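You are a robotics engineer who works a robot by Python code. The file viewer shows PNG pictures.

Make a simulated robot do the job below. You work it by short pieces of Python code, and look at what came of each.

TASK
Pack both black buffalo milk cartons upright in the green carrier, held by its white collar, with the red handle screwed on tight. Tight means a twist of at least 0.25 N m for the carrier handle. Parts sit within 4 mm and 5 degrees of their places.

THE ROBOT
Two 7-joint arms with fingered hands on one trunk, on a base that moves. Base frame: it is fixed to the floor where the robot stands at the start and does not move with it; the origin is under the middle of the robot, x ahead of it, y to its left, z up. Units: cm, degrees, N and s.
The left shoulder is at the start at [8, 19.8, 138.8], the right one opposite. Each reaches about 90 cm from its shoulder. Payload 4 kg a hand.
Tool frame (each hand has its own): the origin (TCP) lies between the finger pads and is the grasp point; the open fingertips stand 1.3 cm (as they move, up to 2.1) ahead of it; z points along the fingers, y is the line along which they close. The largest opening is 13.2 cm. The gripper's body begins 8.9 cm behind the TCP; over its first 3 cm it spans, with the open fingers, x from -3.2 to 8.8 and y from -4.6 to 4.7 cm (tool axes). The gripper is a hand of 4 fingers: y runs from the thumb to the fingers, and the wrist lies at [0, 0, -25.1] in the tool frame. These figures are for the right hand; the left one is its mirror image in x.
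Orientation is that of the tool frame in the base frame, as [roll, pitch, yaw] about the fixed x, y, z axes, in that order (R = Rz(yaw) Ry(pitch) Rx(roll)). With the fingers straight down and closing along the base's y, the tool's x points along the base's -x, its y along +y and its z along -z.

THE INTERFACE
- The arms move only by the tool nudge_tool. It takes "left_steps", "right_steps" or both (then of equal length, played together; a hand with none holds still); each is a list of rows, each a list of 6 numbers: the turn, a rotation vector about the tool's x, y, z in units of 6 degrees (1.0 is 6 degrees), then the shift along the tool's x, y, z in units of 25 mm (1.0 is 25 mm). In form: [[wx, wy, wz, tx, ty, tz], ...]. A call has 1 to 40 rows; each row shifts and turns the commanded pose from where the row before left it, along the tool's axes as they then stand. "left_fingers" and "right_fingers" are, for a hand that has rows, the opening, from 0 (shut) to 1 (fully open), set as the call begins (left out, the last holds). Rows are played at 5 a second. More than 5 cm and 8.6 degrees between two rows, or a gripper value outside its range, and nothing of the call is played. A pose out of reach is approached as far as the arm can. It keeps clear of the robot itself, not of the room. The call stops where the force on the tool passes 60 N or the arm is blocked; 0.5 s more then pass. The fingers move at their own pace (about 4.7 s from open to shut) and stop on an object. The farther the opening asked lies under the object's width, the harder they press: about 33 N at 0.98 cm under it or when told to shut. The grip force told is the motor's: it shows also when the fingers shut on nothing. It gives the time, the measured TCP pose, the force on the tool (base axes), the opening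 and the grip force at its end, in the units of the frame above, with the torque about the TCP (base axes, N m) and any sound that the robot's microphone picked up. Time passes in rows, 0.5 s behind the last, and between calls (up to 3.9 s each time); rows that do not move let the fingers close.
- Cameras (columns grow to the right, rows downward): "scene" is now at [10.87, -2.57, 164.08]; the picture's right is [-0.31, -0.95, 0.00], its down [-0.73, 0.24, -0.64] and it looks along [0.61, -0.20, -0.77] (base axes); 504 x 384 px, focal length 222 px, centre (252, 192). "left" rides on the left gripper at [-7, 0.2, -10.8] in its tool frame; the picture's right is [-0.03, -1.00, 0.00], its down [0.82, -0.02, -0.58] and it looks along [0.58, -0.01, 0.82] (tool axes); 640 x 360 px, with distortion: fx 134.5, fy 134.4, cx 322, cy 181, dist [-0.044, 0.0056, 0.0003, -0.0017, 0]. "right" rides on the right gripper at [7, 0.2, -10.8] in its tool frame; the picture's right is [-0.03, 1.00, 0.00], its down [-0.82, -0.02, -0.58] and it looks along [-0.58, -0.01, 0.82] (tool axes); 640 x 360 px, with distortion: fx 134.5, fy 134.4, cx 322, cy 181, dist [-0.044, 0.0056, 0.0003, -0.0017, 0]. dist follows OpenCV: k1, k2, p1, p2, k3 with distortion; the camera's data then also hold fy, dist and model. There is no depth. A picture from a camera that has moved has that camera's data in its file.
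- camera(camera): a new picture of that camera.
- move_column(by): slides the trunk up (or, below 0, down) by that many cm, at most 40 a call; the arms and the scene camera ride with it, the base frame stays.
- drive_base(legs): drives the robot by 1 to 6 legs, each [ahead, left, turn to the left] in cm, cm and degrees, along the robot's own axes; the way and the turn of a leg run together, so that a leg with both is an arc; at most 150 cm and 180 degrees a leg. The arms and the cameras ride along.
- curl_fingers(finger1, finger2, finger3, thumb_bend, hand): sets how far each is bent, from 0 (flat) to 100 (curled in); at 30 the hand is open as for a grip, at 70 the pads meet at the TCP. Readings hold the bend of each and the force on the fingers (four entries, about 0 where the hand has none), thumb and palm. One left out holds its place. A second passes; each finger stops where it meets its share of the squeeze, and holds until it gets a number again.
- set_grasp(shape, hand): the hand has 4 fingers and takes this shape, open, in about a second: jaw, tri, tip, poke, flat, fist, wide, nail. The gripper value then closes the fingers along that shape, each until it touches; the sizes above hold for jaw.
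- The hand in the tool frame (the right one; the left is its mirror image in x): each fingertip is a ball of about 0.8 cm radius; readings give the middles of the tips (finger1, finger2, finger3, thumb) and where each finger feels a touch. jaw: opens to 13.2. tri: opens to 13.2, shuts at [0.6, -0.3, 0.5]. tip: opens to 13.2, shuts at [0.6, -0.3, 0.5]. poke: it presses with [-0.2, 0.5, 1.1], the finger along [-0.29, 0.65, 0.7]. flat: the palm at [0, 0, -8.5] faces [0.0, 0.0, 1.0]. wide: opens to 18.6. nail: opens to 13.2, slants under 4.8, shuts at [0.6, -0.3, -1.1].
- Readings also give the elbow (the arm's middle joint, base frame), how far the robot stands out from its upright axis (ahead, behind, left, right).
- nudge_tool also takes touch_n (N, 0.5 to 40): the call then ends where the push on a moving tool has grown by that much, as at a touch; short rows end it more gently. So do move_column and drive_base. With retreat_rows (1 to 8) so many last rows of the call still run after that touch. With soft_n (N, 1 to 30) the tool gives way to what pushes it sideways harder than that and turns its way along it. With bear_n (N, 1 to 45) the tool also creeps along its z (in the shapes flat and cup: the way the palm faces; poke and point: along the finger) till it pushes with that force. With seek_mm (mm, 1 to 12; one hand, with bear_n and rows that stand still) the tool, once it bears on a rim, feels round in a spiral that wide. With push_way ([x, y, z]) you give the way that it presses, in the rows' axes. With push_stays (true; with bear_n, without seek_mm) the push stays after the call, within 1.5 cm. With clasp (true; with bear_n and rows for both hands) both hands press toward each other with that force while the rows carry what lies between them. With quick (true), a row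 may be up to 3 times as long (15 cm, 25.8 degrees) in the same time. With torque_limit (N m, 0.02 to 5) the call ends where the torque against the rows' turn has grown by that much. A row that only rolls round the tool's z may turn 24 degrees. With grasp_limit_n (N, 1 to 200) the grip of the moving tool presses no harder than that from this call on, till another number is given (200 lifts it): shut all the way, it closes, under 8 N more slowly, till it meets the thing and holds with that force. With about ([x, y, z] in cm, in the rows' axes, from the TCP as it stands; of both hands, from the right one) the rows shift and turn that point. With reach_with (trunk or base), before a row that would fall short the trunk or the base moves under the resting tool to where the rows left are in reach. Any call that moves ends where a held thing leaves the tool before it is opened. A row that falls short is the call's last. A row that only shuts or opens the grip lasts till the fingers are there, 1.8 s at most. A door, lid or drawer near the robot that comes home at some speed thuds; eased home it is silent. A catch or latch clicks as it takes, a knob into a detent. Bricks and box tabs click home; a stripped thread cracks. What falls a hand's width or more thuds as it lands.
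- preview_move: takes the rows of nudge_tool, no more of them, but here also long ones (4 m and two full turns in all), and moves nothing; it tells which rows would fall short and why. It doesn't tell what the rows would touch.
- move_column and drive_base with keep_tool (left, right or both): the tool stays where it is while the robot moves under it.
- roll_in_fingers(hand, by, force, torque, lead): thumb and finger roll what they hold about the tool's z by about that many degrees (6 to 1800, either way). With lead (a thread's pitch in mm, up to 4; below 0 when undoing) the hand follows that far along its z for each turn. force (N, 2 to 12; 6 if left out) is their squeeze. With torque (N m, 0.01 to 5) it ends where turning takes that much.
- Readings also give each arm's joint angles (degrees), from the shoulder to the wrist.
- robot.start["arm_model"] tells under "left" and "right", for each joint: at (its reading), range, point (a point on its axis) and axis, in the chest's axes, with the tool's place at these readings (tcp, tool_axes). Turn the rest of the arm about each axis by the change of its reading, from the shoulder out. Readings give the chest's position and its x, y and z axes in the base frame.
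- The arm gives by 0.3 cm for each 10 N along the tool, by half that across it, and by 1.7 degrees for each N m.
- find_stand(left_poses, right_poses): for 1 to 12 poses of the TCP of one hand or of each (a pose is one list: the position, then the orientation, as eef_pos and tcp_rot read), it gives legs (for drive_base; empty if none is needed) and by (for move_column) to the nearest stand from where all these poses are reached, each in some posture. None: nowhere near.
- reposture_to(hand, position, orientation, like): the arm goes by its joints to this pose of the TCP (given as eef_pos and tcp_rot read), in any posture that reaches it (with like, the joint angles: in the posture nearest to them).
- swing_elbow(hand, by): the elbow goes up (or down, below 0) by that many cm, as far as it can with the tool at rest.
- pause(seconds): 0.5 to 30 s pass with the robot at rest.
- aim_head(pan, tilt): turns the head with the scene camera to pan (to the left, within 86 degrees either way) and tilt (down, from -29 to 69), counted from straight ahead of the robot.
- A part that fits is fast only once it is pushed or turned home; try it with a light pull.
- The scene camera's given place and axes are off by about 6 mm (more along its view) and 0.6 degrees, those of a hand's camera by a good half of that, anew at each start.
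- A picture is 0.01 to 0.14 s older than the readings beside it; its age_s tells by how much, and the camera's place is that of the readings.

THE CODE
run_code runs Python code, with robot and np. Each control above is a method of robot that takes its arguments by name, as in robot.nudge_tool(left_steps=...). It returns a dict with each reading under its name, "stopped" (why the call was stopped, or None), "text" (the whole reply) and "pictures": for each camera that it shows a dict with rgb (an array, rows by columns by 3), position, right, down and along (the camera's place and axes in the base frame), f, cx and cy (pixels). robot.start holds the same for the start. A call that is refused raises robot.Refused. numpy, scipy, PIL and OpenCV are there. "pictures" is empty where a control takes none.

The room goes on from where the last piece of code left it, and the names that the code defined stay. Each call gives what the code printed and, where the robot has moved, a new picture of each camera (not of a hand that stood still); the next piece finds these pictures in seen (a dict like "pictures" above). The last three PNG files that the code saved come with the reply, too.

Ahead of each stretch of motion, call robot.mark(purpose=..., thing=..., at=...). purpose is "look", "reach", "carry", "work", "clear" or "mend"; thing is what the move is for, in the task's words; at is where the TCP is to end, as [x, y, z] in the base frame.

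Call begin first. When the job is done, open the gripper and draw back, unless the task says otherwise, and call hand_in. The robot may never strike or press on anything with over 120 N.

Request:
begin()

```text
The code runs in /workdir/runs/start0.
time_s: 0.0
left_eef_pos: [38.04, 8.04, 98.65]
left_tcp_rot: [179.9, -0.1, -180.0]
left_ft_force: [-0.4, -0.2, -0.3]
left_moment: [-0.01, 0.0, -0.04]
left_grip_width: 13.21
left_gripper_force: 0.0
left_shape: jaw
left_bend: [30.0, 30.0, 30.0, 30.0]
left_finger forces: [0.0, 0.0, 0.1, 0.1, 0.1, 0.1]
left_fingertips: [[-1.82, 7.47, 0.47], [1.78, 7.36, 0.5], [1.8, -7.42, 0.54], [-1.84, -7.34, 0.5]]
left_joint angles: [-21.2, -35.8, 72.2, 79.4, 113.0, 156.0, -135.7]
left_elbow: [10.64, 18.48, 114.02]
right_eef_pos: [37.94, -25.87, 98.65]
right_tcp_rot: [-180.0, 0.0, -180.0]
right_ft_force: [0.8, 0.5, 0.3]
right_moment: [-0.02, 0.01, 0.01]
right_grip_width: 13.21
right_gripper_force: 0.0
right_shape: jaw
right_bend: [30.0, 30.0, 30.0, 30.0]
right_finger forces: [0.0, 0.0, 0.0, 0.0, 0.0, 0.1]
right_fingertips: [[1.87, 7.47, 0.52], [-1.87, 7.44, 0.48], [-1.83, -7.41, 0.45], [1.77, -7.37, 0.49]]
right_joint angles: [11.5, -38.2, 70.2, 84.8, 110.0, 159.4, 8.4]
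right_elbow: [9.55, -20.12, 113.21]
trunk travel left (down, up): [-79.8, 4.2]
robot x, y, heading: [-0.15, 0.07, 0.3]
stands out: [47.5, 27.5, 30.5, 34.2]
chest position: [0.16, -0.11, 138.74]
chest axes: [[1.0, 0.0, -0.0011], [0.0, 1.0, 0.0003], [0.0011, -0.0003, 1.0]]
head pan, tilt: [-18.2, 49.9]
at 0 s; pictures: scene, right, left
```

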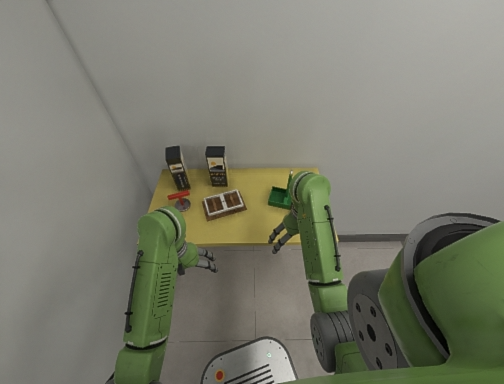

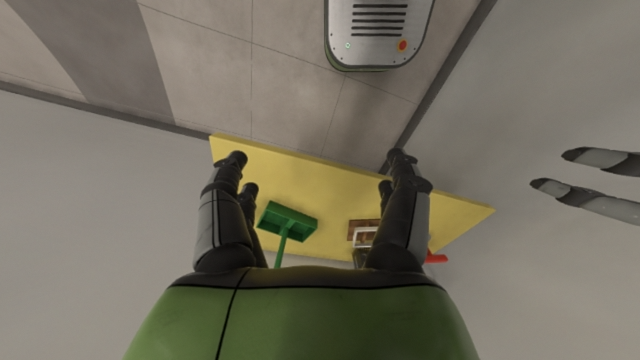

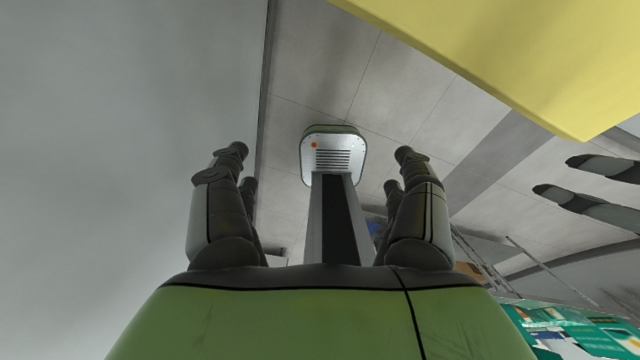

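```python
from PIL import Image
import json
s=robot.start
for k,v in s.items():
    if k not in('pictures','text'): print(k,v)
for c,p in s['pictures'].items():
    print(c,{k:(v if k!='rgb' else v.shape) for k,v in p.items()})
def crop(p,box,scale,name):
    im=Image.fromarray(p['rgb']).crop(box)
    im=im.resize((int(im.width*scale),int(im.height*scale)),Image.BICUBIC); im.save(name)
crop(s['pictures']['scene'],(130,130,350,260),6,'a.png')
crop(s['pictures']['right'],(190,120,510,290),4,'b.png')
```

```text
stopped None
time_s 0.0
left_eef_pos [38.04, 8.04, 98.65]
left_tcp_rot [179.9, -0.1, -180.0]
left_ft_force [-0.4, -0.2, -0.3]
left_moment [-0.01, 0.0, -0.04]
left_grip_width 13.21
left_gripper_force 0.0
left_shape jaw
left_bend [30.0, 30.0, 30.0, 30.0]
left_finger forces [0.0, 0.0, 0.1, 0.1, 0.1, 0.1]
left_fingertips [[-1.82, 7.47, 0.47], [1.78, 7.36, 0.5], [1.8, -7.42, 0.54], [-1.84, -7.34, 0.5]]
left_joint angles [-21.2, -35.8, 72.2, 79.4, 113.0, 156.0, -135.7]
left_elbow [10.64, 18.48, 114.02]
right_eef_pos [37.94, -25.87, 98.65]
right_tcp_rot [-180.0, 0.0, -180.0]
right_ft_force [0.8, 0.5, 0.3]
right_moment [-0.02, 0.01, 0.01]
right_grip_width 13.21
right_gripper_force 0.0
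right_shape jaw
right_bend [30.0, 30.0, 30.0, 30.0]
right_finger forces [0.0, 0.0, 0.0, 0.0, 0.0, 0.1]
right_fingertips [[1.87, 7.47, 0.52], [-1.87, 7.44, 0.48], [-1.83, -7.41, 0.45], [1.77, -7.37, 0.49]]
right_joint angles [11.5, -38.2, 70.2, 84.8, 110.0, 159.4, 8.4]
right_elbow [9.55, -20.12, 113.21]
trunk travel left (down, up) [-79.8, 4.2]
robot x, y, heading [-0.15, 0.07, 0.3]
stands out [47.5, 27.5, 30.5, 34.2]
chest position [0.16, -0.11, 138.74]
chest axes [[1.0, 0.0, -0.0011], [0.0, 1.0, 0.0003], [0.0011, -0.0003, 1.0]]
head pan, tilt [-18.2, 49.9]
arm_model {'left': {'at': [-21.25, -35.81, 72.24, 79.38, 113.04, 156.0, -135.71], 'range': [[-107.0, 107.0], [-66.0, 124.0], [-26.0, 95.0], [2.0, 147.0], [-164.0, 164.0], [-164.0, 164.0], [-172.0, 172.0]], 'point': [[7.83, 19.8, 10.02], [7.84, 19.8, 0.02], [-1.3, 23.35, -13.61], [10.71, 18.68, -24.97], [20.36, 14.93, -23.95], [37.76, 8.16, -14.9], [37.77, 8.16, -21.9]], 'axis': [[-0.0011, 0.0003, 1.0], [-0.3624, -0.932, -0.0001], [-0.3624, -0.932, -0.0001], [-0.3624, -0.932, -0.0001], [-0.8386, 0.3261, -0.4364], [-0.6207, 0.605, 0.4987], [-0.0015, 0.0008, 1.0]], 'slides': [False, False, False, False, False, False, False], 'tcp': [37.8, 8.14, -40.03], 'tool_axes': [[-1.0, -0.0002, -0.0015], [-0.0002, 1.0, -0.0008], [0.0015, -0.0008, -1.0]]}, 'right': {'at': [11.54, -38.16, 70.23, 84.8, 109.97, 159.4, 8.43], 'range': [[-107.0, 107.0], [-66.0, 124.0], [-26.0, 95.0], [2.0, 147.0], [-164.0, 164.0], [-164.0, 164.0], [-172.0, 172.0]], 'point': [[7.83, -19.71, 10.03], [7.84, -19.71, 0.03], [-2.31, -17.64, -13.19], [9.43, -20.04, -25.49], [19.56, -22.1, -24.28], [37.69, -25.8, -14.88], [37.7, -25.8, -21.88]], 'axis': [[0.0011, -0.0003, -1.0], [-0.2, -0.9798, 0.0001], [-0.2, -0.9798, 0.0001], [-0.2, -0.9798, 0.0001], [0.8735, -0.1783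, 0.453], [0.8573, 0.1268, -0.499], [0.0014, -0.0003, -1.0]], 'slides': [False, False, False, False, False, False, False], 'tcp': [37.72, -25.81, -40.02], 'tool_axes': [[-1.0, 0.0, -0.0014], [0.0, 1.0, -0.0003], [0.0014, -0.0003, -1.0]]}}
scene {'position': array([ 10.87,  -2.57, 164.08]), 'right': array([-3.122e-01, -9.500e-01,  1.000e-04]), 'down': array([-0.7271,  0.2389, -0.6436]), 'along': array([ 0.6114, -0.201 , -0.7653]), 'f': 222.5, 'cx': 252.0, 'cy': 192.0, 'age_s': 0.044, 'rgb': (384, 504, 3)}
right {'position': array([ 30.8 , -25.71, 109.33]), 'right': array([ 2.510e-02,  9.997e-01, -2.000e-04]), 'down': array([ 0.8164, -0.0204,  0.577 ]), 'along': array([ 0.5768, -0.0147, -0.8167]), 'f': 134.5, 'cx': 322.0, 'cy': 181.0, 'fy': 134.4, 'dist': array([-0.044 ,  0.0056,  0.0003, -0.0017,  0.    ]), 'model': 'radial', 'age_s': 0.018, 'rgb': (360, 640, 3)}
left {'position': array([ 44.95,   8.37, 109.4 ]), 'right': array([ 0.0263, -0.9997,  0.0014]), 'down': array([-0.8142, -0.0205,  0.5802]), 'along': array([-0.5799, -0.0165, -0.8145]), 'f': 134.5, 'cx': 322.0, 'cy': 181.0, 'fy': 134.4, 'dist': array([-0.044 ,  0.0056,  0.0003, -0.0017,  0.    ]), 'model': 'radial', 'age_s': 0.028, 'rgb': (360, 640, 3)}
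at 0 s; pictures: a.png, b.png
```

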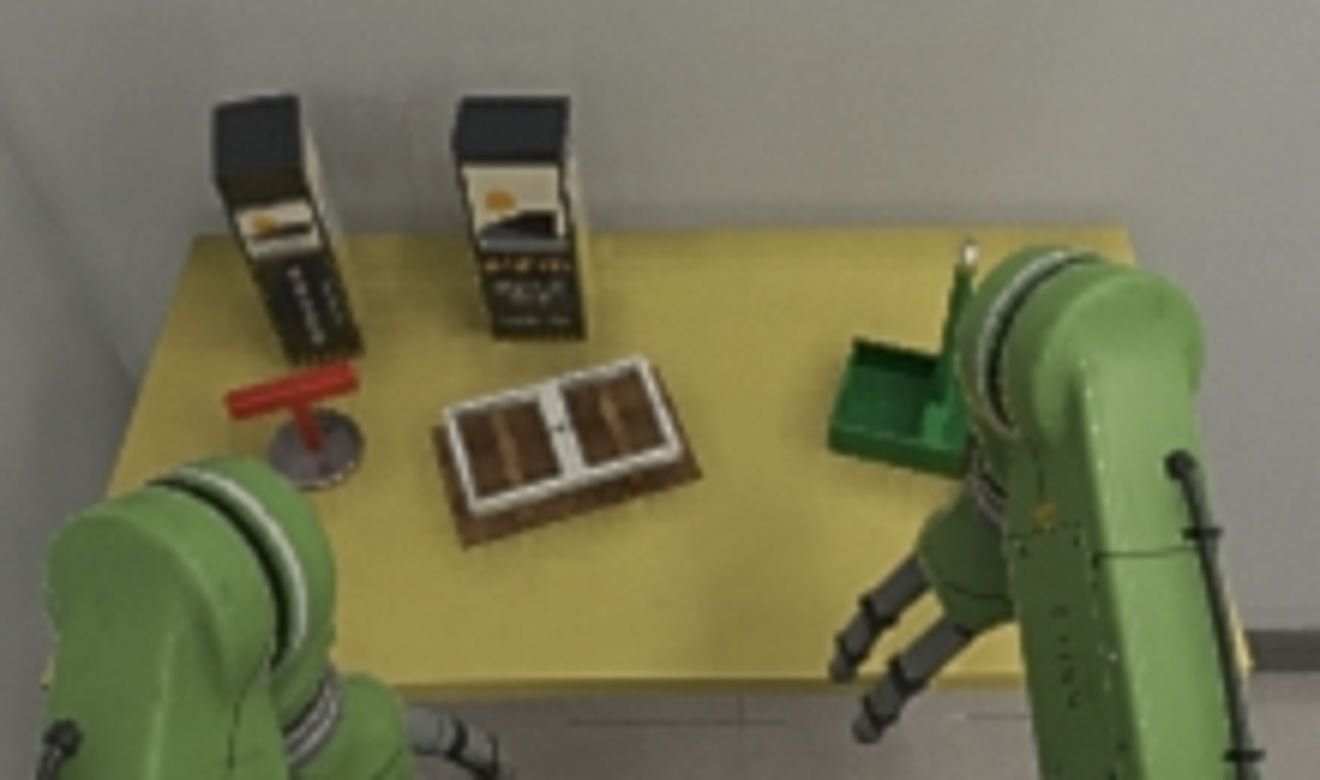

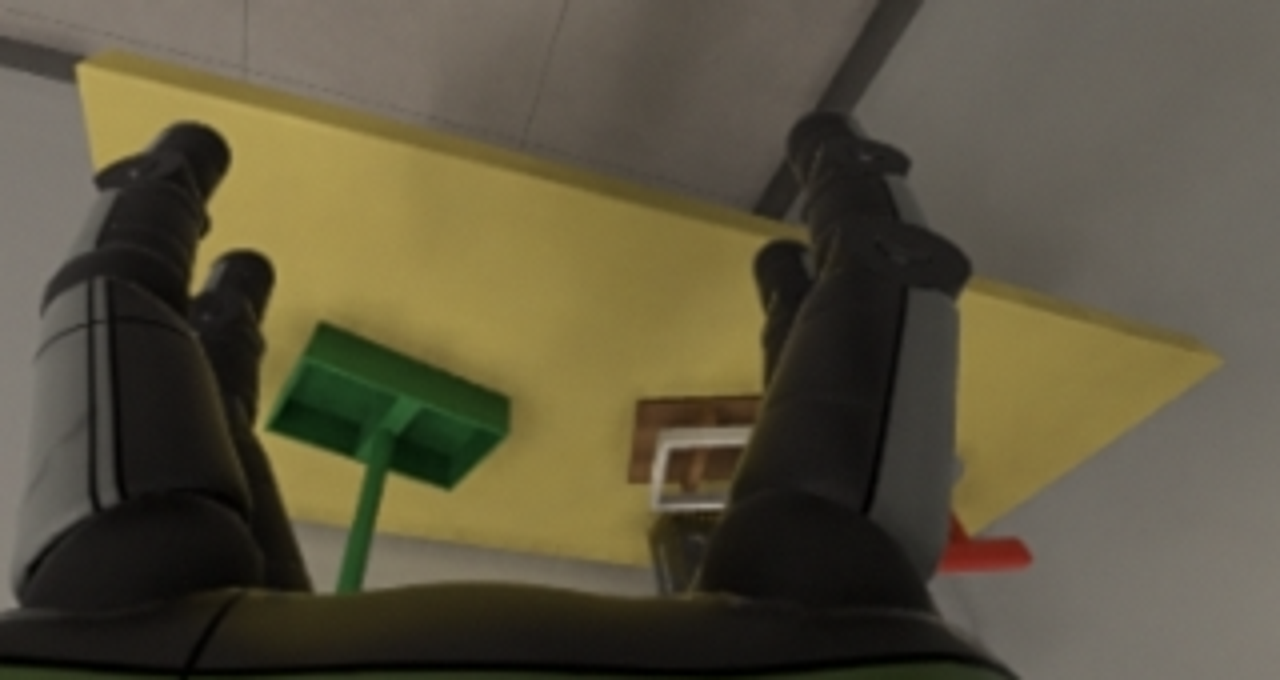

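```python
import cv2
from scipy.spatial.transform import Rotation as Rot
np.set_printoptions(precision=2,suppress=True,linewidth=160)
def Kof(p): return np.array([[p['f'],0,p['cx']],[0,p.get('fy',p['f']),p['cy']],[0,0,1.]])
def ray(p,uv):
    d=p.get('dist',None)
    if d is not None:
        xy=cv2.undistortPointsIter(np.array([[uv]],float),Kof(p),np.array(d,float),None,None,(cv2.TERM_CRITERIA_COUNT|cv2.TERM_CRITERIA_EPS,100,1e-9))[0,0]
    else: xy=[(uv[0]-p['cx'])/p['f'],(uv[1]-p['cy'])/p['f']]
    v=xy[0]*np.array(p['right'])+xy[1]*np.array(p['down'])+np.array(p['along'])
    return np.array(p['position'],float),v/np.linalg.norm(v)
def proj(p,P):
    P=np.atleast_2d(np.array(P,float))-p['position']
    C=np.stack([P@p['right'],P@p['down'],P@p['along']],1)
    d=p.get('dist',None)
    uv,_=cv2.projectPoints(C,np.zeros(3),np.zeros(3),Kof(p),np.array(d if d is not None else np.zeros(5),float))
    return uv[:,0]
def onz(p,uv,z):
    o,v=ray(p,uv); return o+v*(z-o[2])/v[2]
def tri(*obs):
    A=np.zeros((3,3));b=np.zeros(3);rs=[]
    for p,uv in obs:
        o,v=ray(p,uv);M=np.eye(3)-np.outer(v,v);A+=M;b+=M@o;rs.append((o,M))
    X=np.linalg.solve(A,b)
    return X,[round(float(np.linalg.norm(M@(X-o))),2) for o,M in rs]
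S0=s['pictures']['scene'];R0=s['pictures']['right'];L0=s['pictures']['left']
a=lambda x,y:(130+x/6-.5,130+y/6-.5)
b=lambda x,y:(190+x/4-.5,120+y/4-.5)
print('corner FR',tri((S0,a(1252,665)),(R0,b(78,65))))
print('corner FL',tri((S0,a(42,682)),(R0,b(1222,360))))
print('carrier near-left top',tri((S0,a(828,422)),(R0,b(508,425))))
print('carrier far-left top',tri((S0,a(855,340)),(R0,b(450,490))))
print('wood nr',tri((S0,a(703,476)),(R0,b(637,400))))
```

```text
corner FR (array([ 38.08, -46.14,  86.55]), [1.27, 1.27])
corner FL (array([63.64, 28.54, 82.5 ]), [1.2, 1.2])
carrier near-left top (array([ 69.8 , -29.13,  81.15]), [0.69, 0.69])
carrier far-left top (array([ 76.1 , -34.14,  82.97]), [0.14, 0.14])
wood nr (array([ 67.78, -18.28,  80.74]), [0.9, 0.9])
at 0 s; pictures: none, as the robot has not moved
```

```python
from PIL import ImageDraw
def crop(p,box,scale,name,pts=None,grid=10,gamma=1.0,lines=None):
    rgb=p['rgb']
    if gamma!=1: rgb=(255*(rgb/255.)**gamma).astype(np.uint8)
    im=Image.fromarray(rgb).crop(box)
    im=im.resize((int(im.width*scale),int(im.height*scale)),Image.BICUBIC)
    d=ImageDraw.Draw(im)
    f=lambda u,v:((u+.5-box[0])*scale,(v+.5-box[1])*scale)
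    if grid:
        for u in range(-(-box[0]//grid)*grid,box[2],grid):
            x,_=f(u,0);d.line([x,0,x,8],fill=(0,255,255));d.text((x+2,8),str(u),fill=(0,255,255))
        for v in range(-(-box[1]//grid)*grid,box[3],grid):
            _,y=f(0,v);d.line([0,y,8,y],fill=(0,255,255));d.text((10,y-5),str(v),fill=(0,255,255))
    if lines is not None:
        for ln in lines:
            d.line([f(*q) for q in ln],fill=(255,0,255),width=1)
    if pts is not None:
        for q in pts:
            x,y=f(*q);d.ellipse([x-2,y-2,x+2,y+2],fill=(255,0,255))
    im.save(name)
crop(S0,(255,160,345,250),12,'a.png')
crop(S0,(130,135,260,255),9,'b.png',gamma=.7)
crop(R0,(200,120,330,280),7,'c.png',gamma=.7)
```

```text
at 0 s; pictures: a.png, b.png, c.png
```

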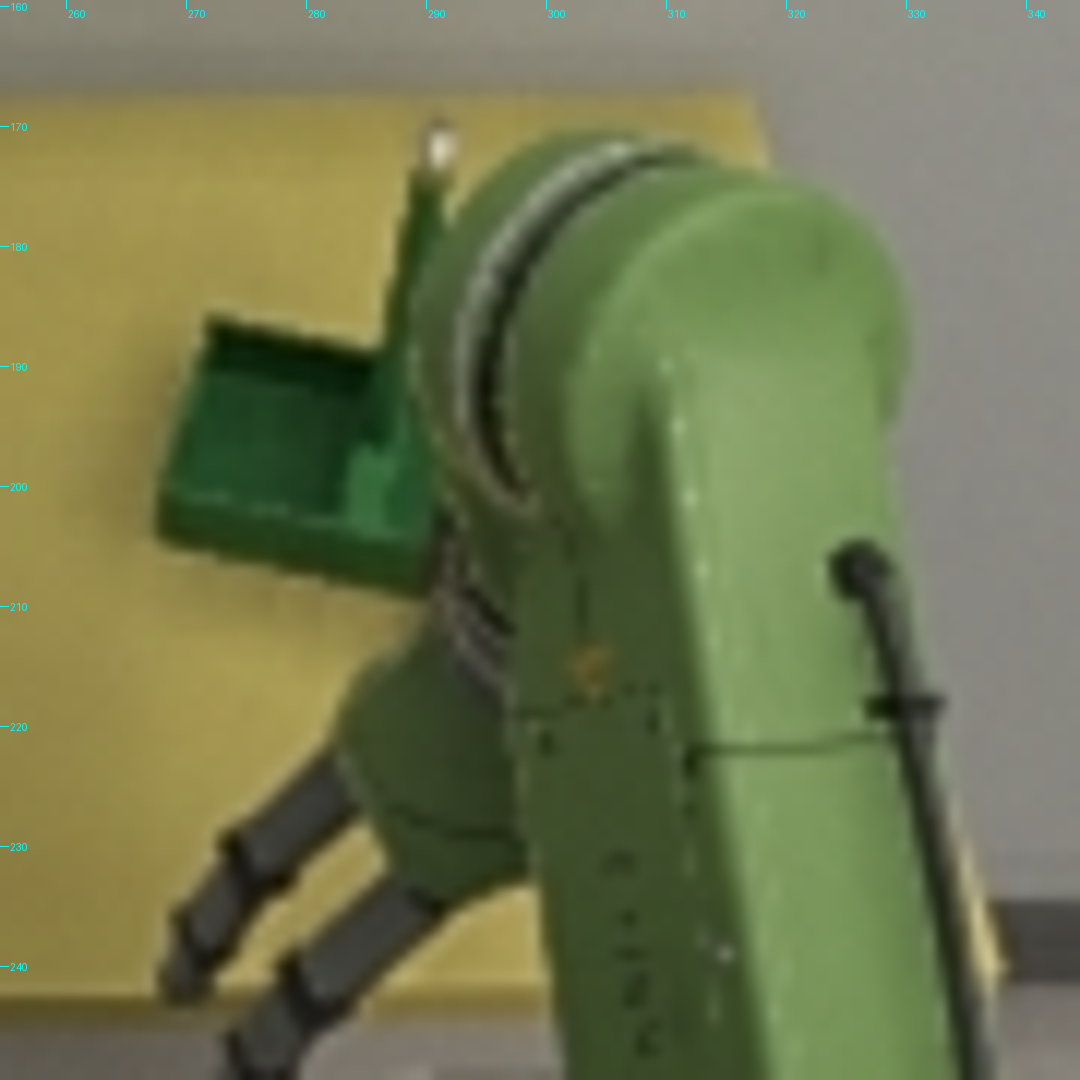

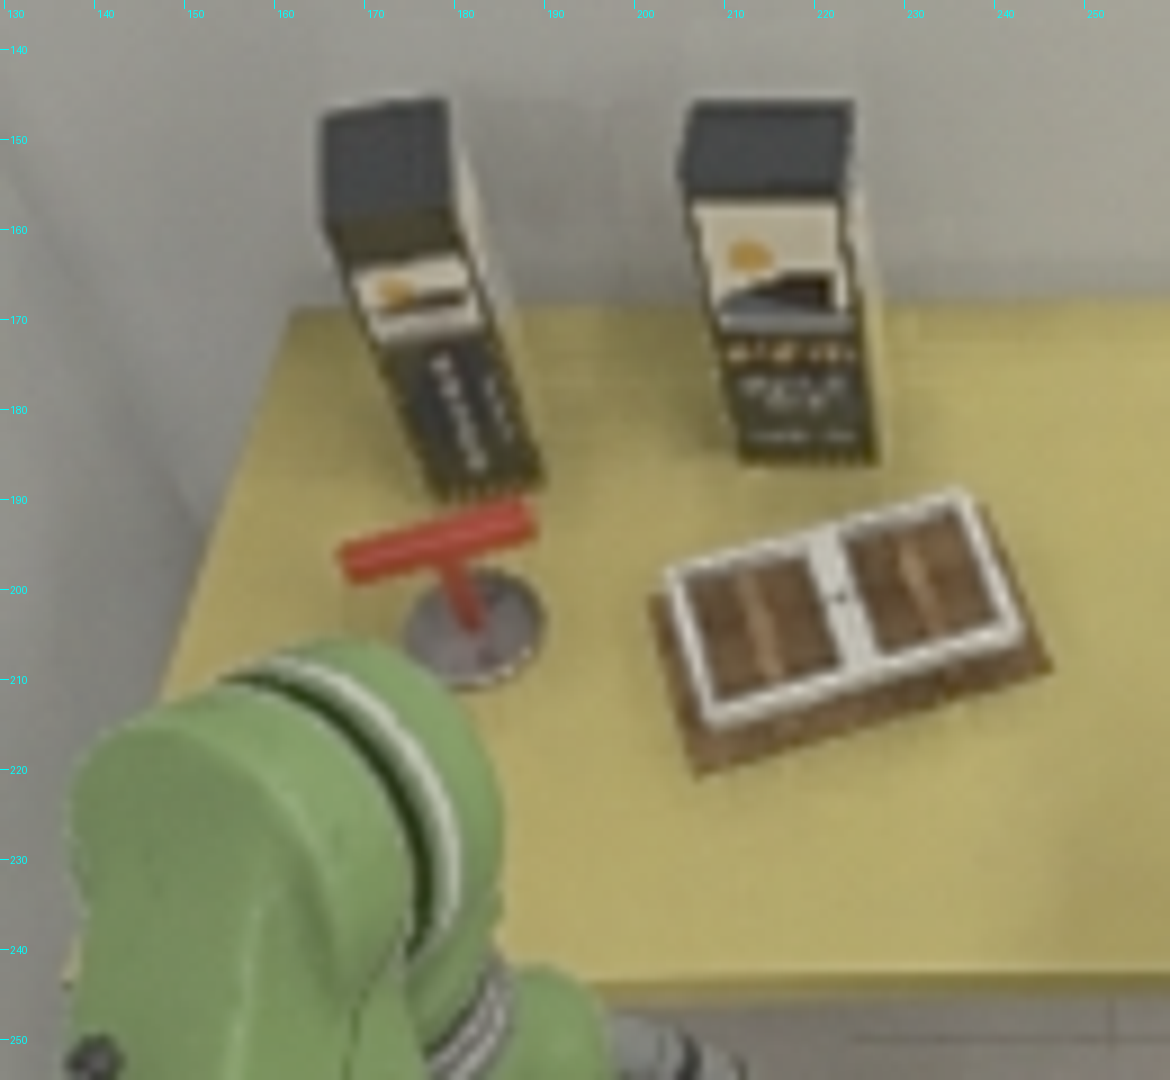

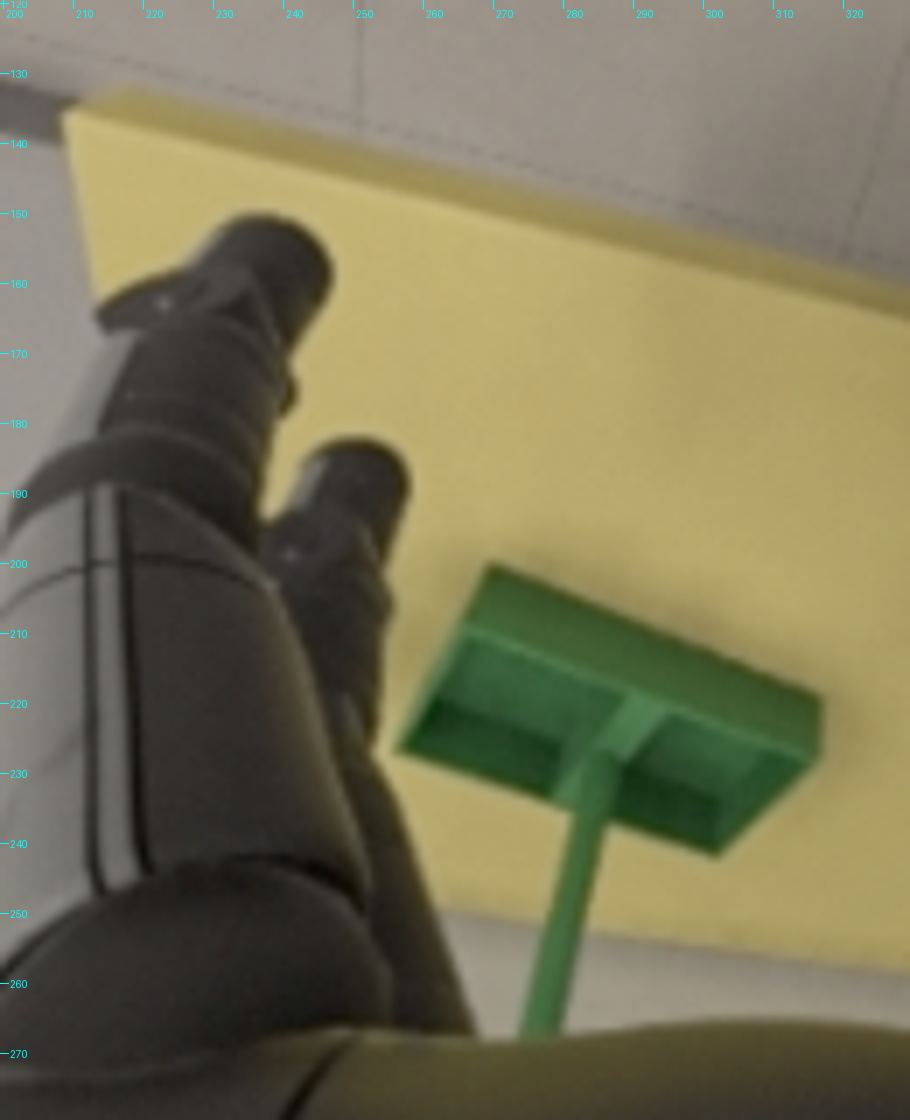

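```python
crop(L0,(500,70,640,170),8,'a.png')
crop(R0,(330,180,510,280),7,'b.png',gamma=.7)
```

```text
at 0 s; pictures: a.png, b.png
```

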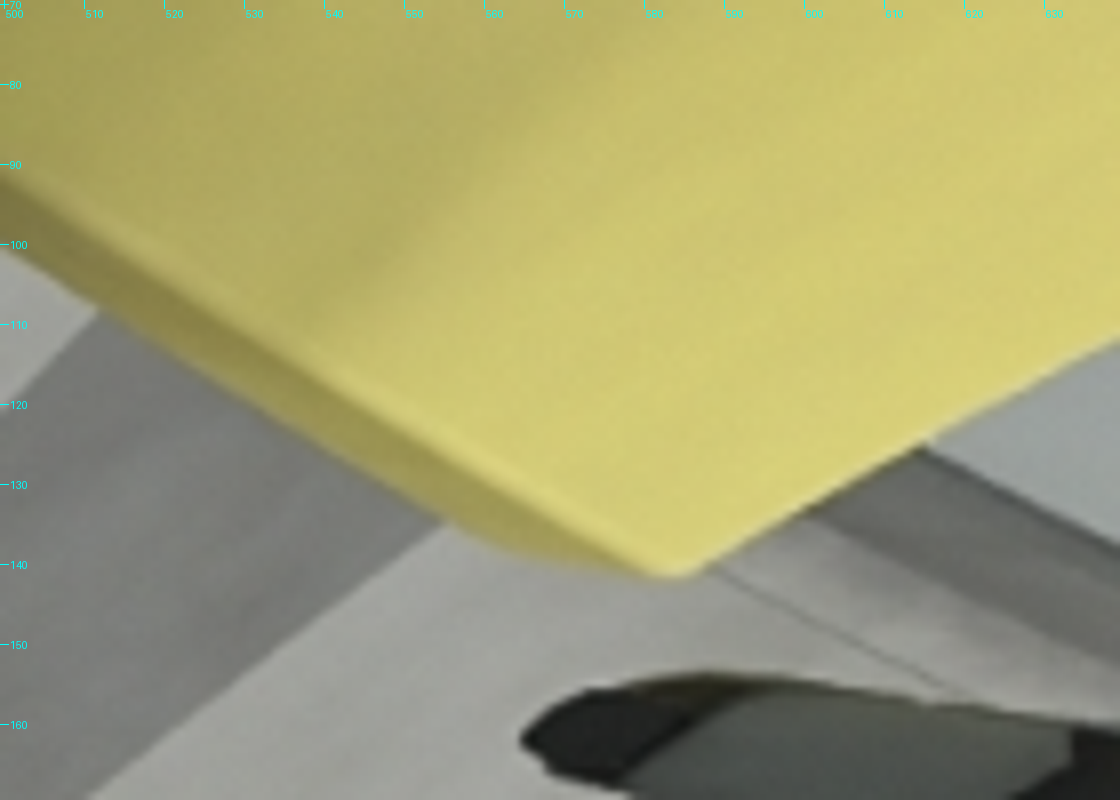

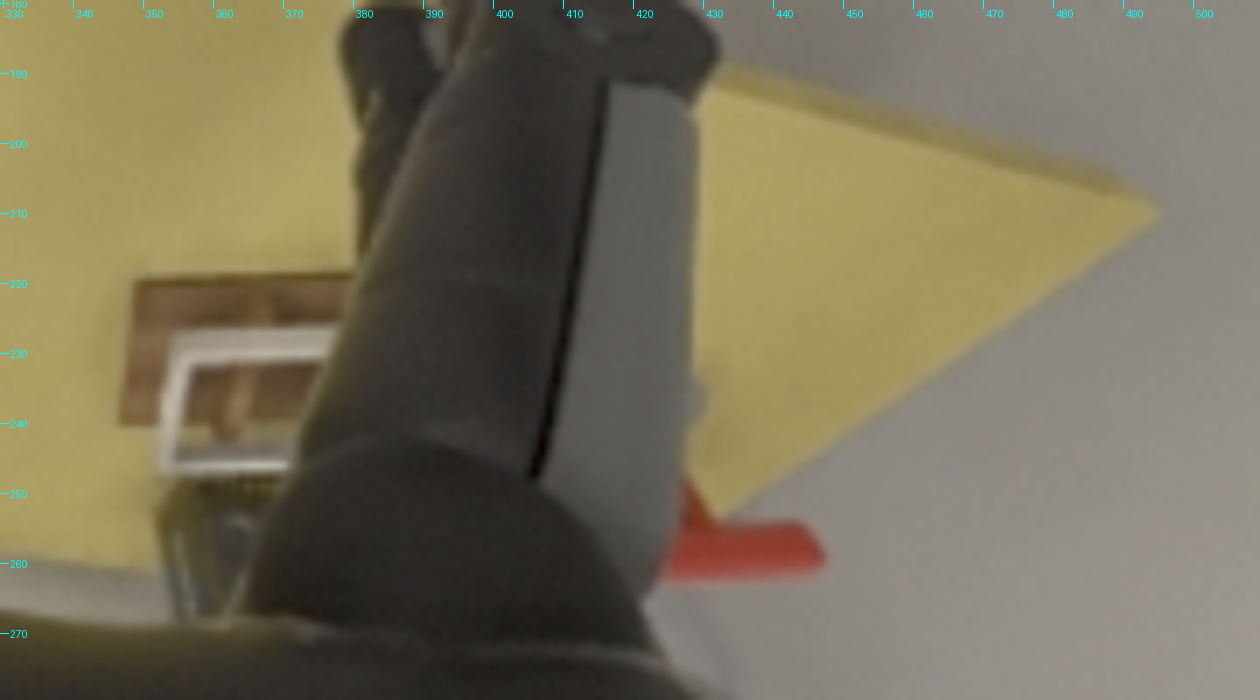

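```python
print('FR L/R',tri((L0,(584,142.3)),(R0,(208.2,135.8))))
print('FR S/R',tri((S0,(338.5,241.3)),(R0,(208.2,135.8))))
print('FR S/L',tri((S0,(338.5,241.3)),(L0,(584,142.3))))
for z in (76,78,80,82,84):
    print(z,'R',onz(R0,(208.2,135.8),z),onz(R0,(496,209.5),z),'S',onz(S0,(338.5,241.3),z),onz(S0,(136.5,243),z),'L',onz(L0,(584,142.3),z))
# fingertips vs picture
def Rof(rpy): return Rot.from_euler('xyz',rpy,degrees=True).as_matrix()
def tips(r,h): return np.array(r[h+'_eef_pos'])+np.array(r[h+'_fingertips'])@Rof(r[h+'_tcp_rot']).T
T=np.vstack([tips(s,'left'),tips(s,'right')])
crop(S0,(170,210,310,290),9,'a.png',pts=proj(S0,T),gamma=.7)
crop(R0,(190,130,640,230),3.3,'b.png',pts=proj(R0,T),gamma=.7,grid=20)
crop(L0,(190,130,640,230),3.3,'c.png',pts=proj(L0,T),gamma=.7,grid=20)
```

```text
FR L/R (array([ 37.9 , -48.47,  83.11]), [0.11, 0.11])
FR S/R (array([ 37.95, -46.29,  86.36]), [1.06, 1.06])
FR S/L (array([ 38.9 , -47.55,  84.19]), [0.93, 0.93])
76 R [ 39.69 -54.53  76.  ] [69.56 41.13 76.  ] S [ 42.78 -52.77  76.  ] [69.42 30.9  76.  ] L [ 36.09 -64.05  76.  ]
78 R [ 39.15 -52.8   78.  ] [67.23 37.12 78.  ] S [ 42.06 -51.63  78.  ] [68.09 30.14 78.  ] L [ 36.62 -59.71  78.  ]
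80 R [ 38.62 -51.07  80.  ] [64.91 33.11 80.  ] S [ 41.33 -50.49  80.  ] [66.76 29.38 80.  ] L [ 37.15 -55.38  80.  ]
82 R [ 38.09 -49.35  82.  ] [62.58 29.1  82.  ] S [ 40.61 -49.35  82.  ] [65.43 28.62 82.  ] L [ 37.68 -51.04  82.  ]
84 R [ 37.55 -47.62  84.  ] [60.26 25.08 84.  ] S [ 39.88 -48.21  84.  ] [64.1  27.86 84.  ] L [ 38.21 -46.7   84.  ]
at 0 s; pictures: a.png, b.png, c.png
```

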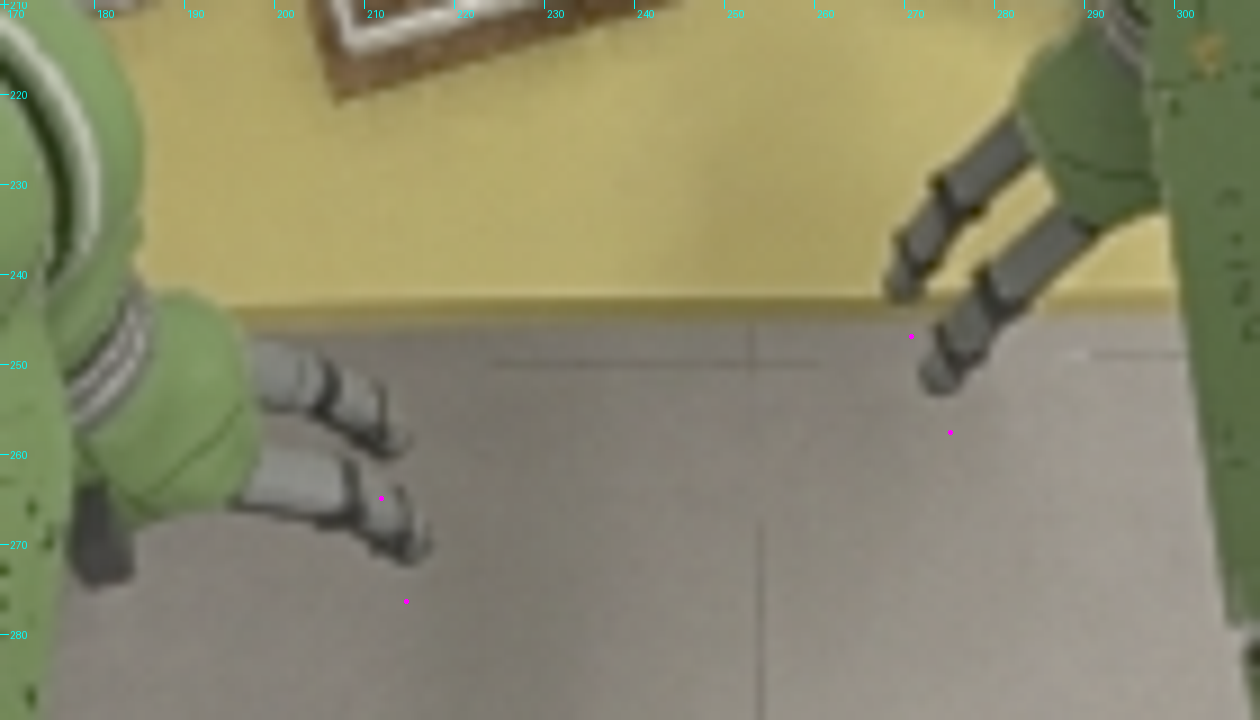

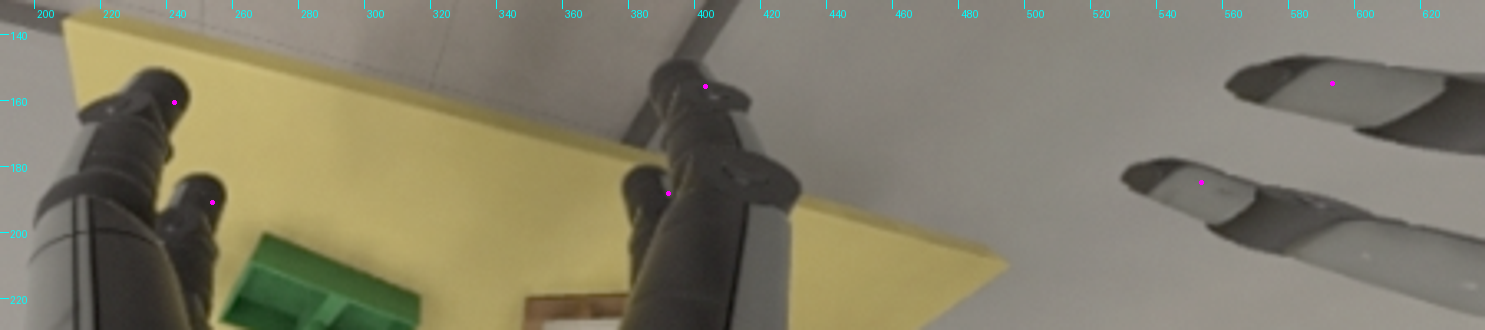

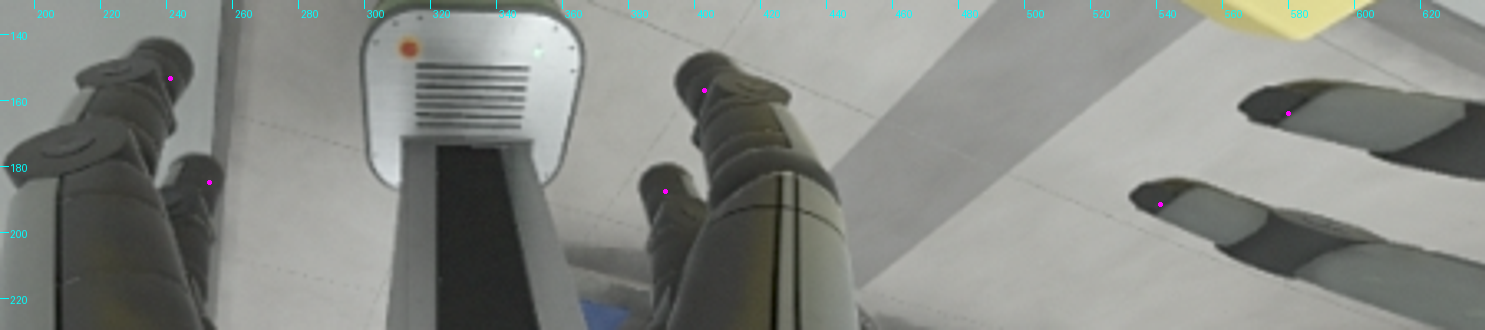

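```python
def multi(items,name,cols=2):
    ims=[]
    for it in items:
        crop(it[0],it[1],it[2],'_t.bmp',**(it[3] if len(it)>3 else {})); ims.append(Image.open('_t.bmp').copy())
    w=max(i.width for i in ims);h=max(i.height for i in ims)
    out=Image.new('RGB',(w*cols,h*(-(-len(ims)//cols))))
    for k,i in enumerate(ims): out.paste(i,((k%cols)*w,(k//cols)*h))
    out.save(name)
o=dict(gamma=.7,grid=5)
multi([(R0,(215,145,270,205),12,o),(R0,(370,143,425,203),12,o)],'a.png')
multi([(L0,(215,136,270,196),12,o),(L0,(375,140,430,200),12,o)],'b.png')
crop(S0,(0,0,504,384),3,'c.png',grid=20,gamma=.8)
```

```text
at 0 s; pictures: a.png, b.png, c.png
```

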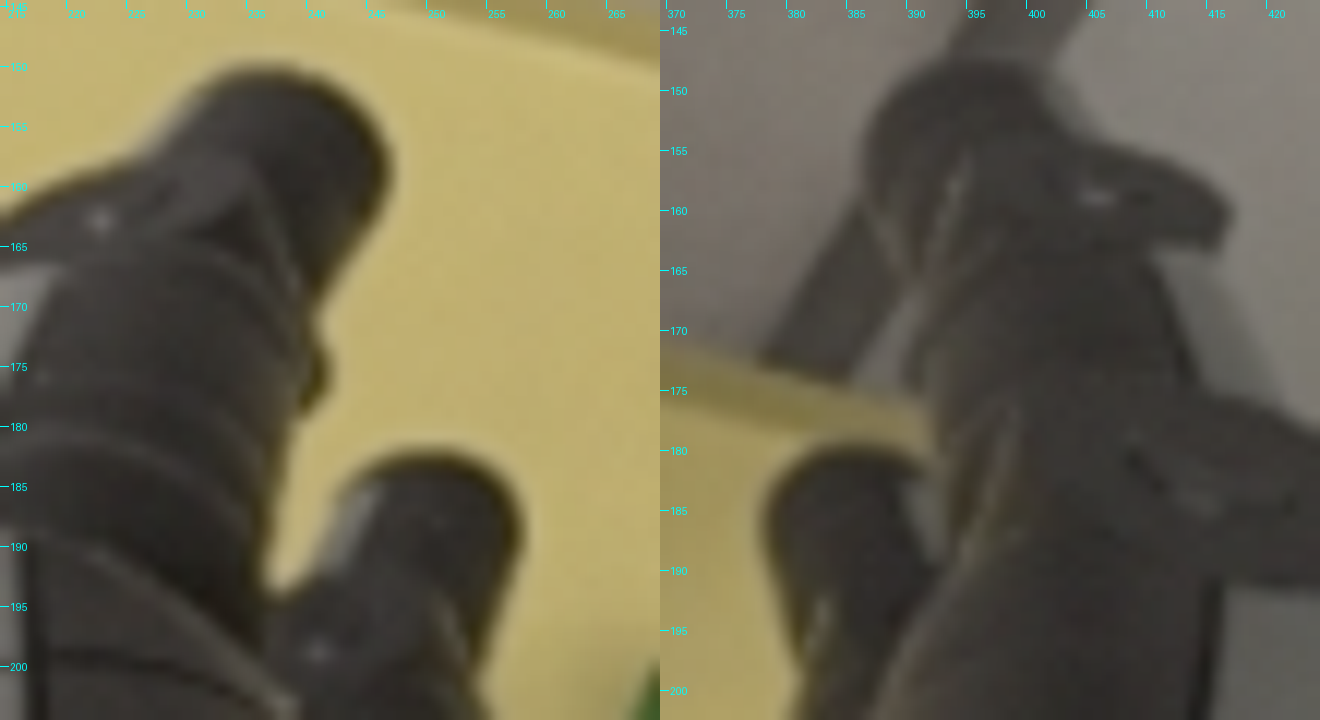

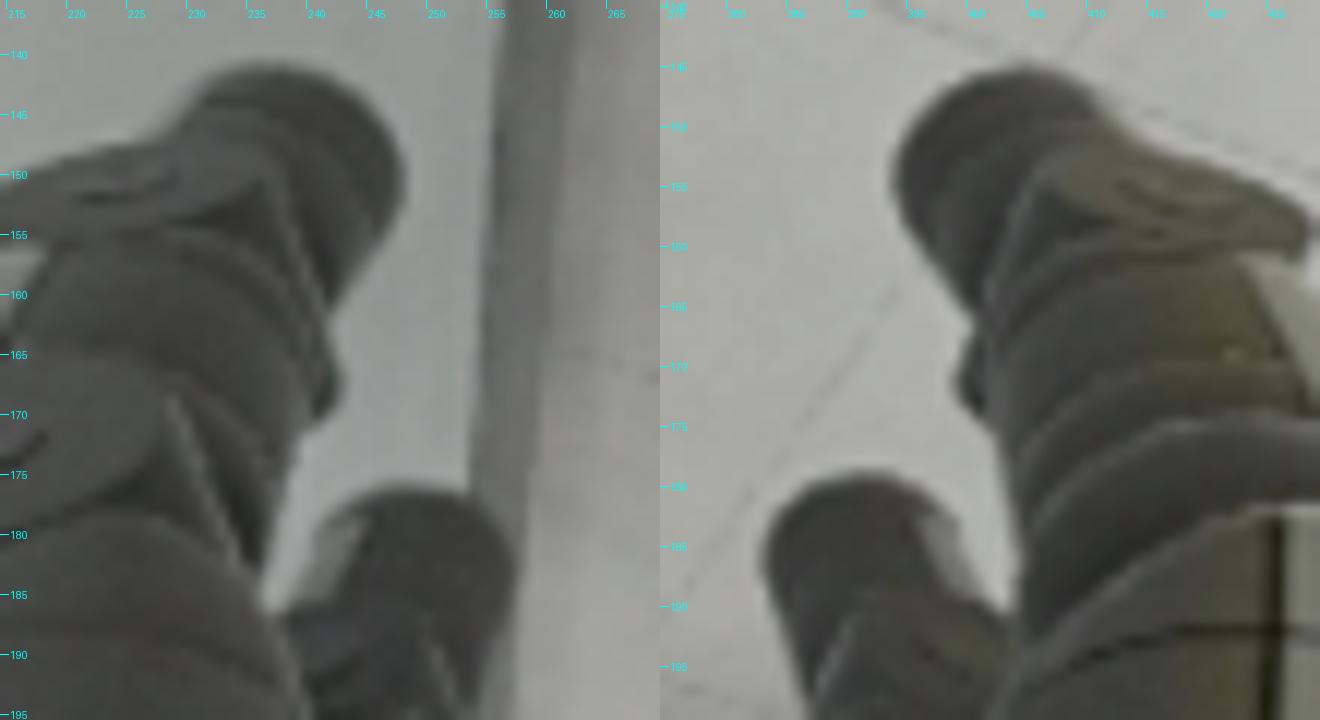

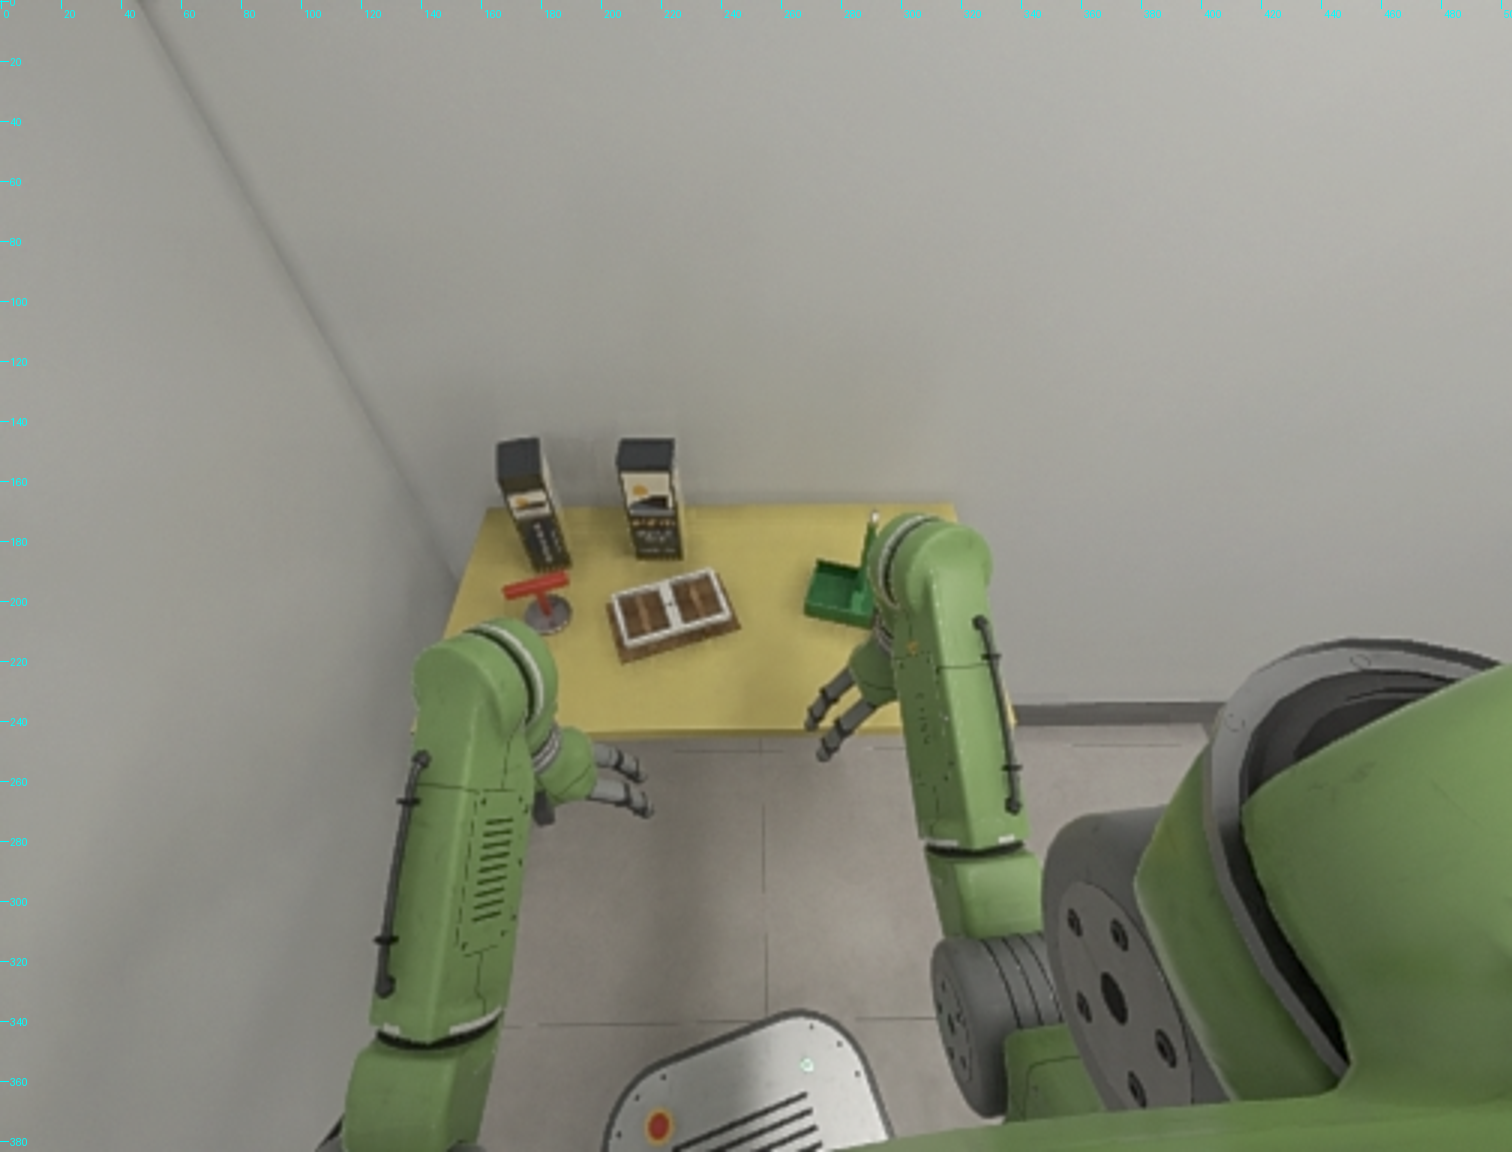

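```python
from scipy.optimize import least_squares
from scipy.ndimage import map_coordinates, gaussian_filter
S0['cam']='S';R0['cam']='R';L0['cam']='L'
CAL={'S':np.zeros(6),'R':np.zeros(6),'L':np.zeros(6)}
def cal(p,C=None):
    d=(C or CAL)[p['cam']]
    M=np.stack([p['right'],p['down'],p['along']],1)
    U,_,Vt=np.linalg.svd(M);M=U@Vt
    q=dict(p);q['position']=p['position']+M@d[3:]
    M2=M@Rot.from_rotvec(np.radians(d[:3])).as_matrix()
    q['right'],q['down'],q['along']=M2.T
    return q
def proj(p,P):
    P=np.atleast_2d(np.array(P,float))-p['position']
    z=P@p['along'];x=P@p['right']/z;y=P@p['down']/z
    d=p.get('dist',None)
    if d is not None:
        r2=x*x+y*y;k=1+d[0]*r2+d[1]*r2*r2+d[4]*r2**3
        x,y=x*k+2*d[2]*x*y+d[3]*(r2+2*x*x),y*k+d[2]*(r2+2*y*y)+2*d[3]*x*y
    return np.stack([p['f']*x+p['cx'],p.get('fy',p['f'])*y+p['cy']],1)
def norm_xy(p,uv):
    uv=np.atleast_2d(np.array(uv,float));d=p.get('dist',None)
    if d is not None:
        xy=cv2.undistortPointsIter(uv[:,None,:],Kof(p),np.array(d,float),None,None,(3,200,1e-10))[:,0]
    else: xy=(uv-[p['cx'],p['cy']])/p['f']
    v=np.c_[xy,np.ones(len(xy))];return v/np.linalg.norm(v,axis=1)[:,None]
def dirs(q,n): return n@np.stack([q['right'],q['down'],q['along']],0)
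def snap(p,uv,nrm,w=3,mode='edge'):
    t=np.arange(-w-1,w+1.01,.1);img=p['rgb'].astype(float)
    tg=np.array([-nrm[1],nrm[0]]);pr=0
    for k in(-1,0,1):
        P=np.array(uv)+t[:,None]*nrm+k*tg
        pr=pr+np.stack([map_coordinates(img[...,c],[P[:,1],P[:,0]],order=1,mode='nearest') for c in range(3)],1)/3
    if mode=='edge': g=np.linalg.norm(gaussian_filter(pr,(6,0),order=(1,0)),axis=1)*10
    else: g=gaussian_filter(pr.mean(1),7,order=2)*100
    g[:10]=0;g[-10:]=0;i=g.argmax()
    return np.array(uv)+t[i]*nrm,g[i]
def snapline(p,a_,b_,n=8,w=3,mode='edge'):
    a_,b_=np.array(a_,float),np.array(b_,float);d=(b_-a_)/np.linalg.norm(b_-a_);nr=np.array([-d[1],d[0]])
    return np.array([snap(p,a_+(b_-a_)*k,nr,w,mode)[0] for k in np.linspace(0,1,n)])
def snaparc(p,c,r,a0,a1,n=8,w=2.5):
    return np.array([snap(p,np.array(c)+r*np.array([np.cos(t),np.sin(t)]),np.array([np.cos(t),np.sin(t)]),w)[0] for t in np.radians(np.linspace(a0,a1,n))])
nomR=np.array([[1.8,7.4,.5],[-1.8,7.4,.5],[-1.8,-7.4,.5],[1.8,-7.4,.5]]);nomL=nomR*[-1,1,1]
TR=np.array(s['right_eef_pos'])+nomR@Rof(s['right_tcp_rot']).T
TL=np.array(s['left_eef_pos'])+nomL@Rof(s['left_tcp_rot']).T
SPH=[(R0,TR[3],snaparc(R0,(237.5,158.5),9.3,-120,20)),(R0,TR[2],snaparc(R0,(250,189.5),7.8,-130,10)),
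     (R0,TR[0],snaparc(R0,(395.5,156.3),9.2,-180,-115,5)),(R0,TR[1],snaparc(R0,(385.8,187),7.8,-190,-60)),
     (L0,TL[0],snaparc(L0,(238,150.5),10,-120,20)),(L0,TL[1],snaparc(L0,(249,184),8.3,-130,-10)),
     (L0,TL[3],snaparc(L0,(404,154.5),9.8,-200,-65)),(L0,TL[2],snaparc(L0,(391.3,186.7),8.2,-190,-60))]
LINES=[(S0,'front',snapline(S0,(198,243),(265,242.5),8,1.2)),(S0,'back',snapline(S0,(230,168),(285,167.5),8,2)),(S0,'back',snapline(S0,(188,168.5),(205,168.3),3,2)),
 (S0,'left',snapline(S0,(161,171),(148,209),8,2)),(S0,'right',snapline(S0,(317.5,168.5),(318.5,172),2,2)),(S0,'right',snapline(S0,(335.8,232),(338,239),3,1.2)),
 (S0,'t_y',snapline(S0,(254,275),(255.3,335),8,2,'dark')),(S0,'t_x',snapline(S0,(180,341),(235,340.5),6,2,'dark')),(S0,'t_x',snapline(S0,(285,339.5),(308,339),3,2,'dark')),(S0,'t_x2',snapline(S0,(226,250),(258,249.8),4,2,'dark')),(S0,'t_x2',snapline(S0,(360,248),(390,247.7),4,2,'dark')),
 (R0,'front',snapline(R0,(212,136.7),(385,180),14,2)),(R0,'front',snapline(R0,(436,193.5),(490,207.5),6,1.5)),(R0,'right',snapline(R0,(208.7,139),(212.7,160),5,2)),(R0,'left',snapline(R0,(492,212),(436,251),8,2)),
 (L0,'right',snapline(L0,(590,139.5),(636,114),8,2)),(L0,'front',snapline(L0,(502,92),(572,137),8,2))]
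for p,nm in((S0,'a.png'),(R0,'b.png'),(L0,'c.png')):
    pts=np.vstack([x[2] for x in SPH+LINES if x[0] is p])
    crop(p,(0,0,p['rgb'].shape[1],p['rgb'].shape[0]),2.5,nm,pts=pts,grid=20,gamma=.8)
```

```text
at 0 s; pictures: a.png, b.png, c.png
```

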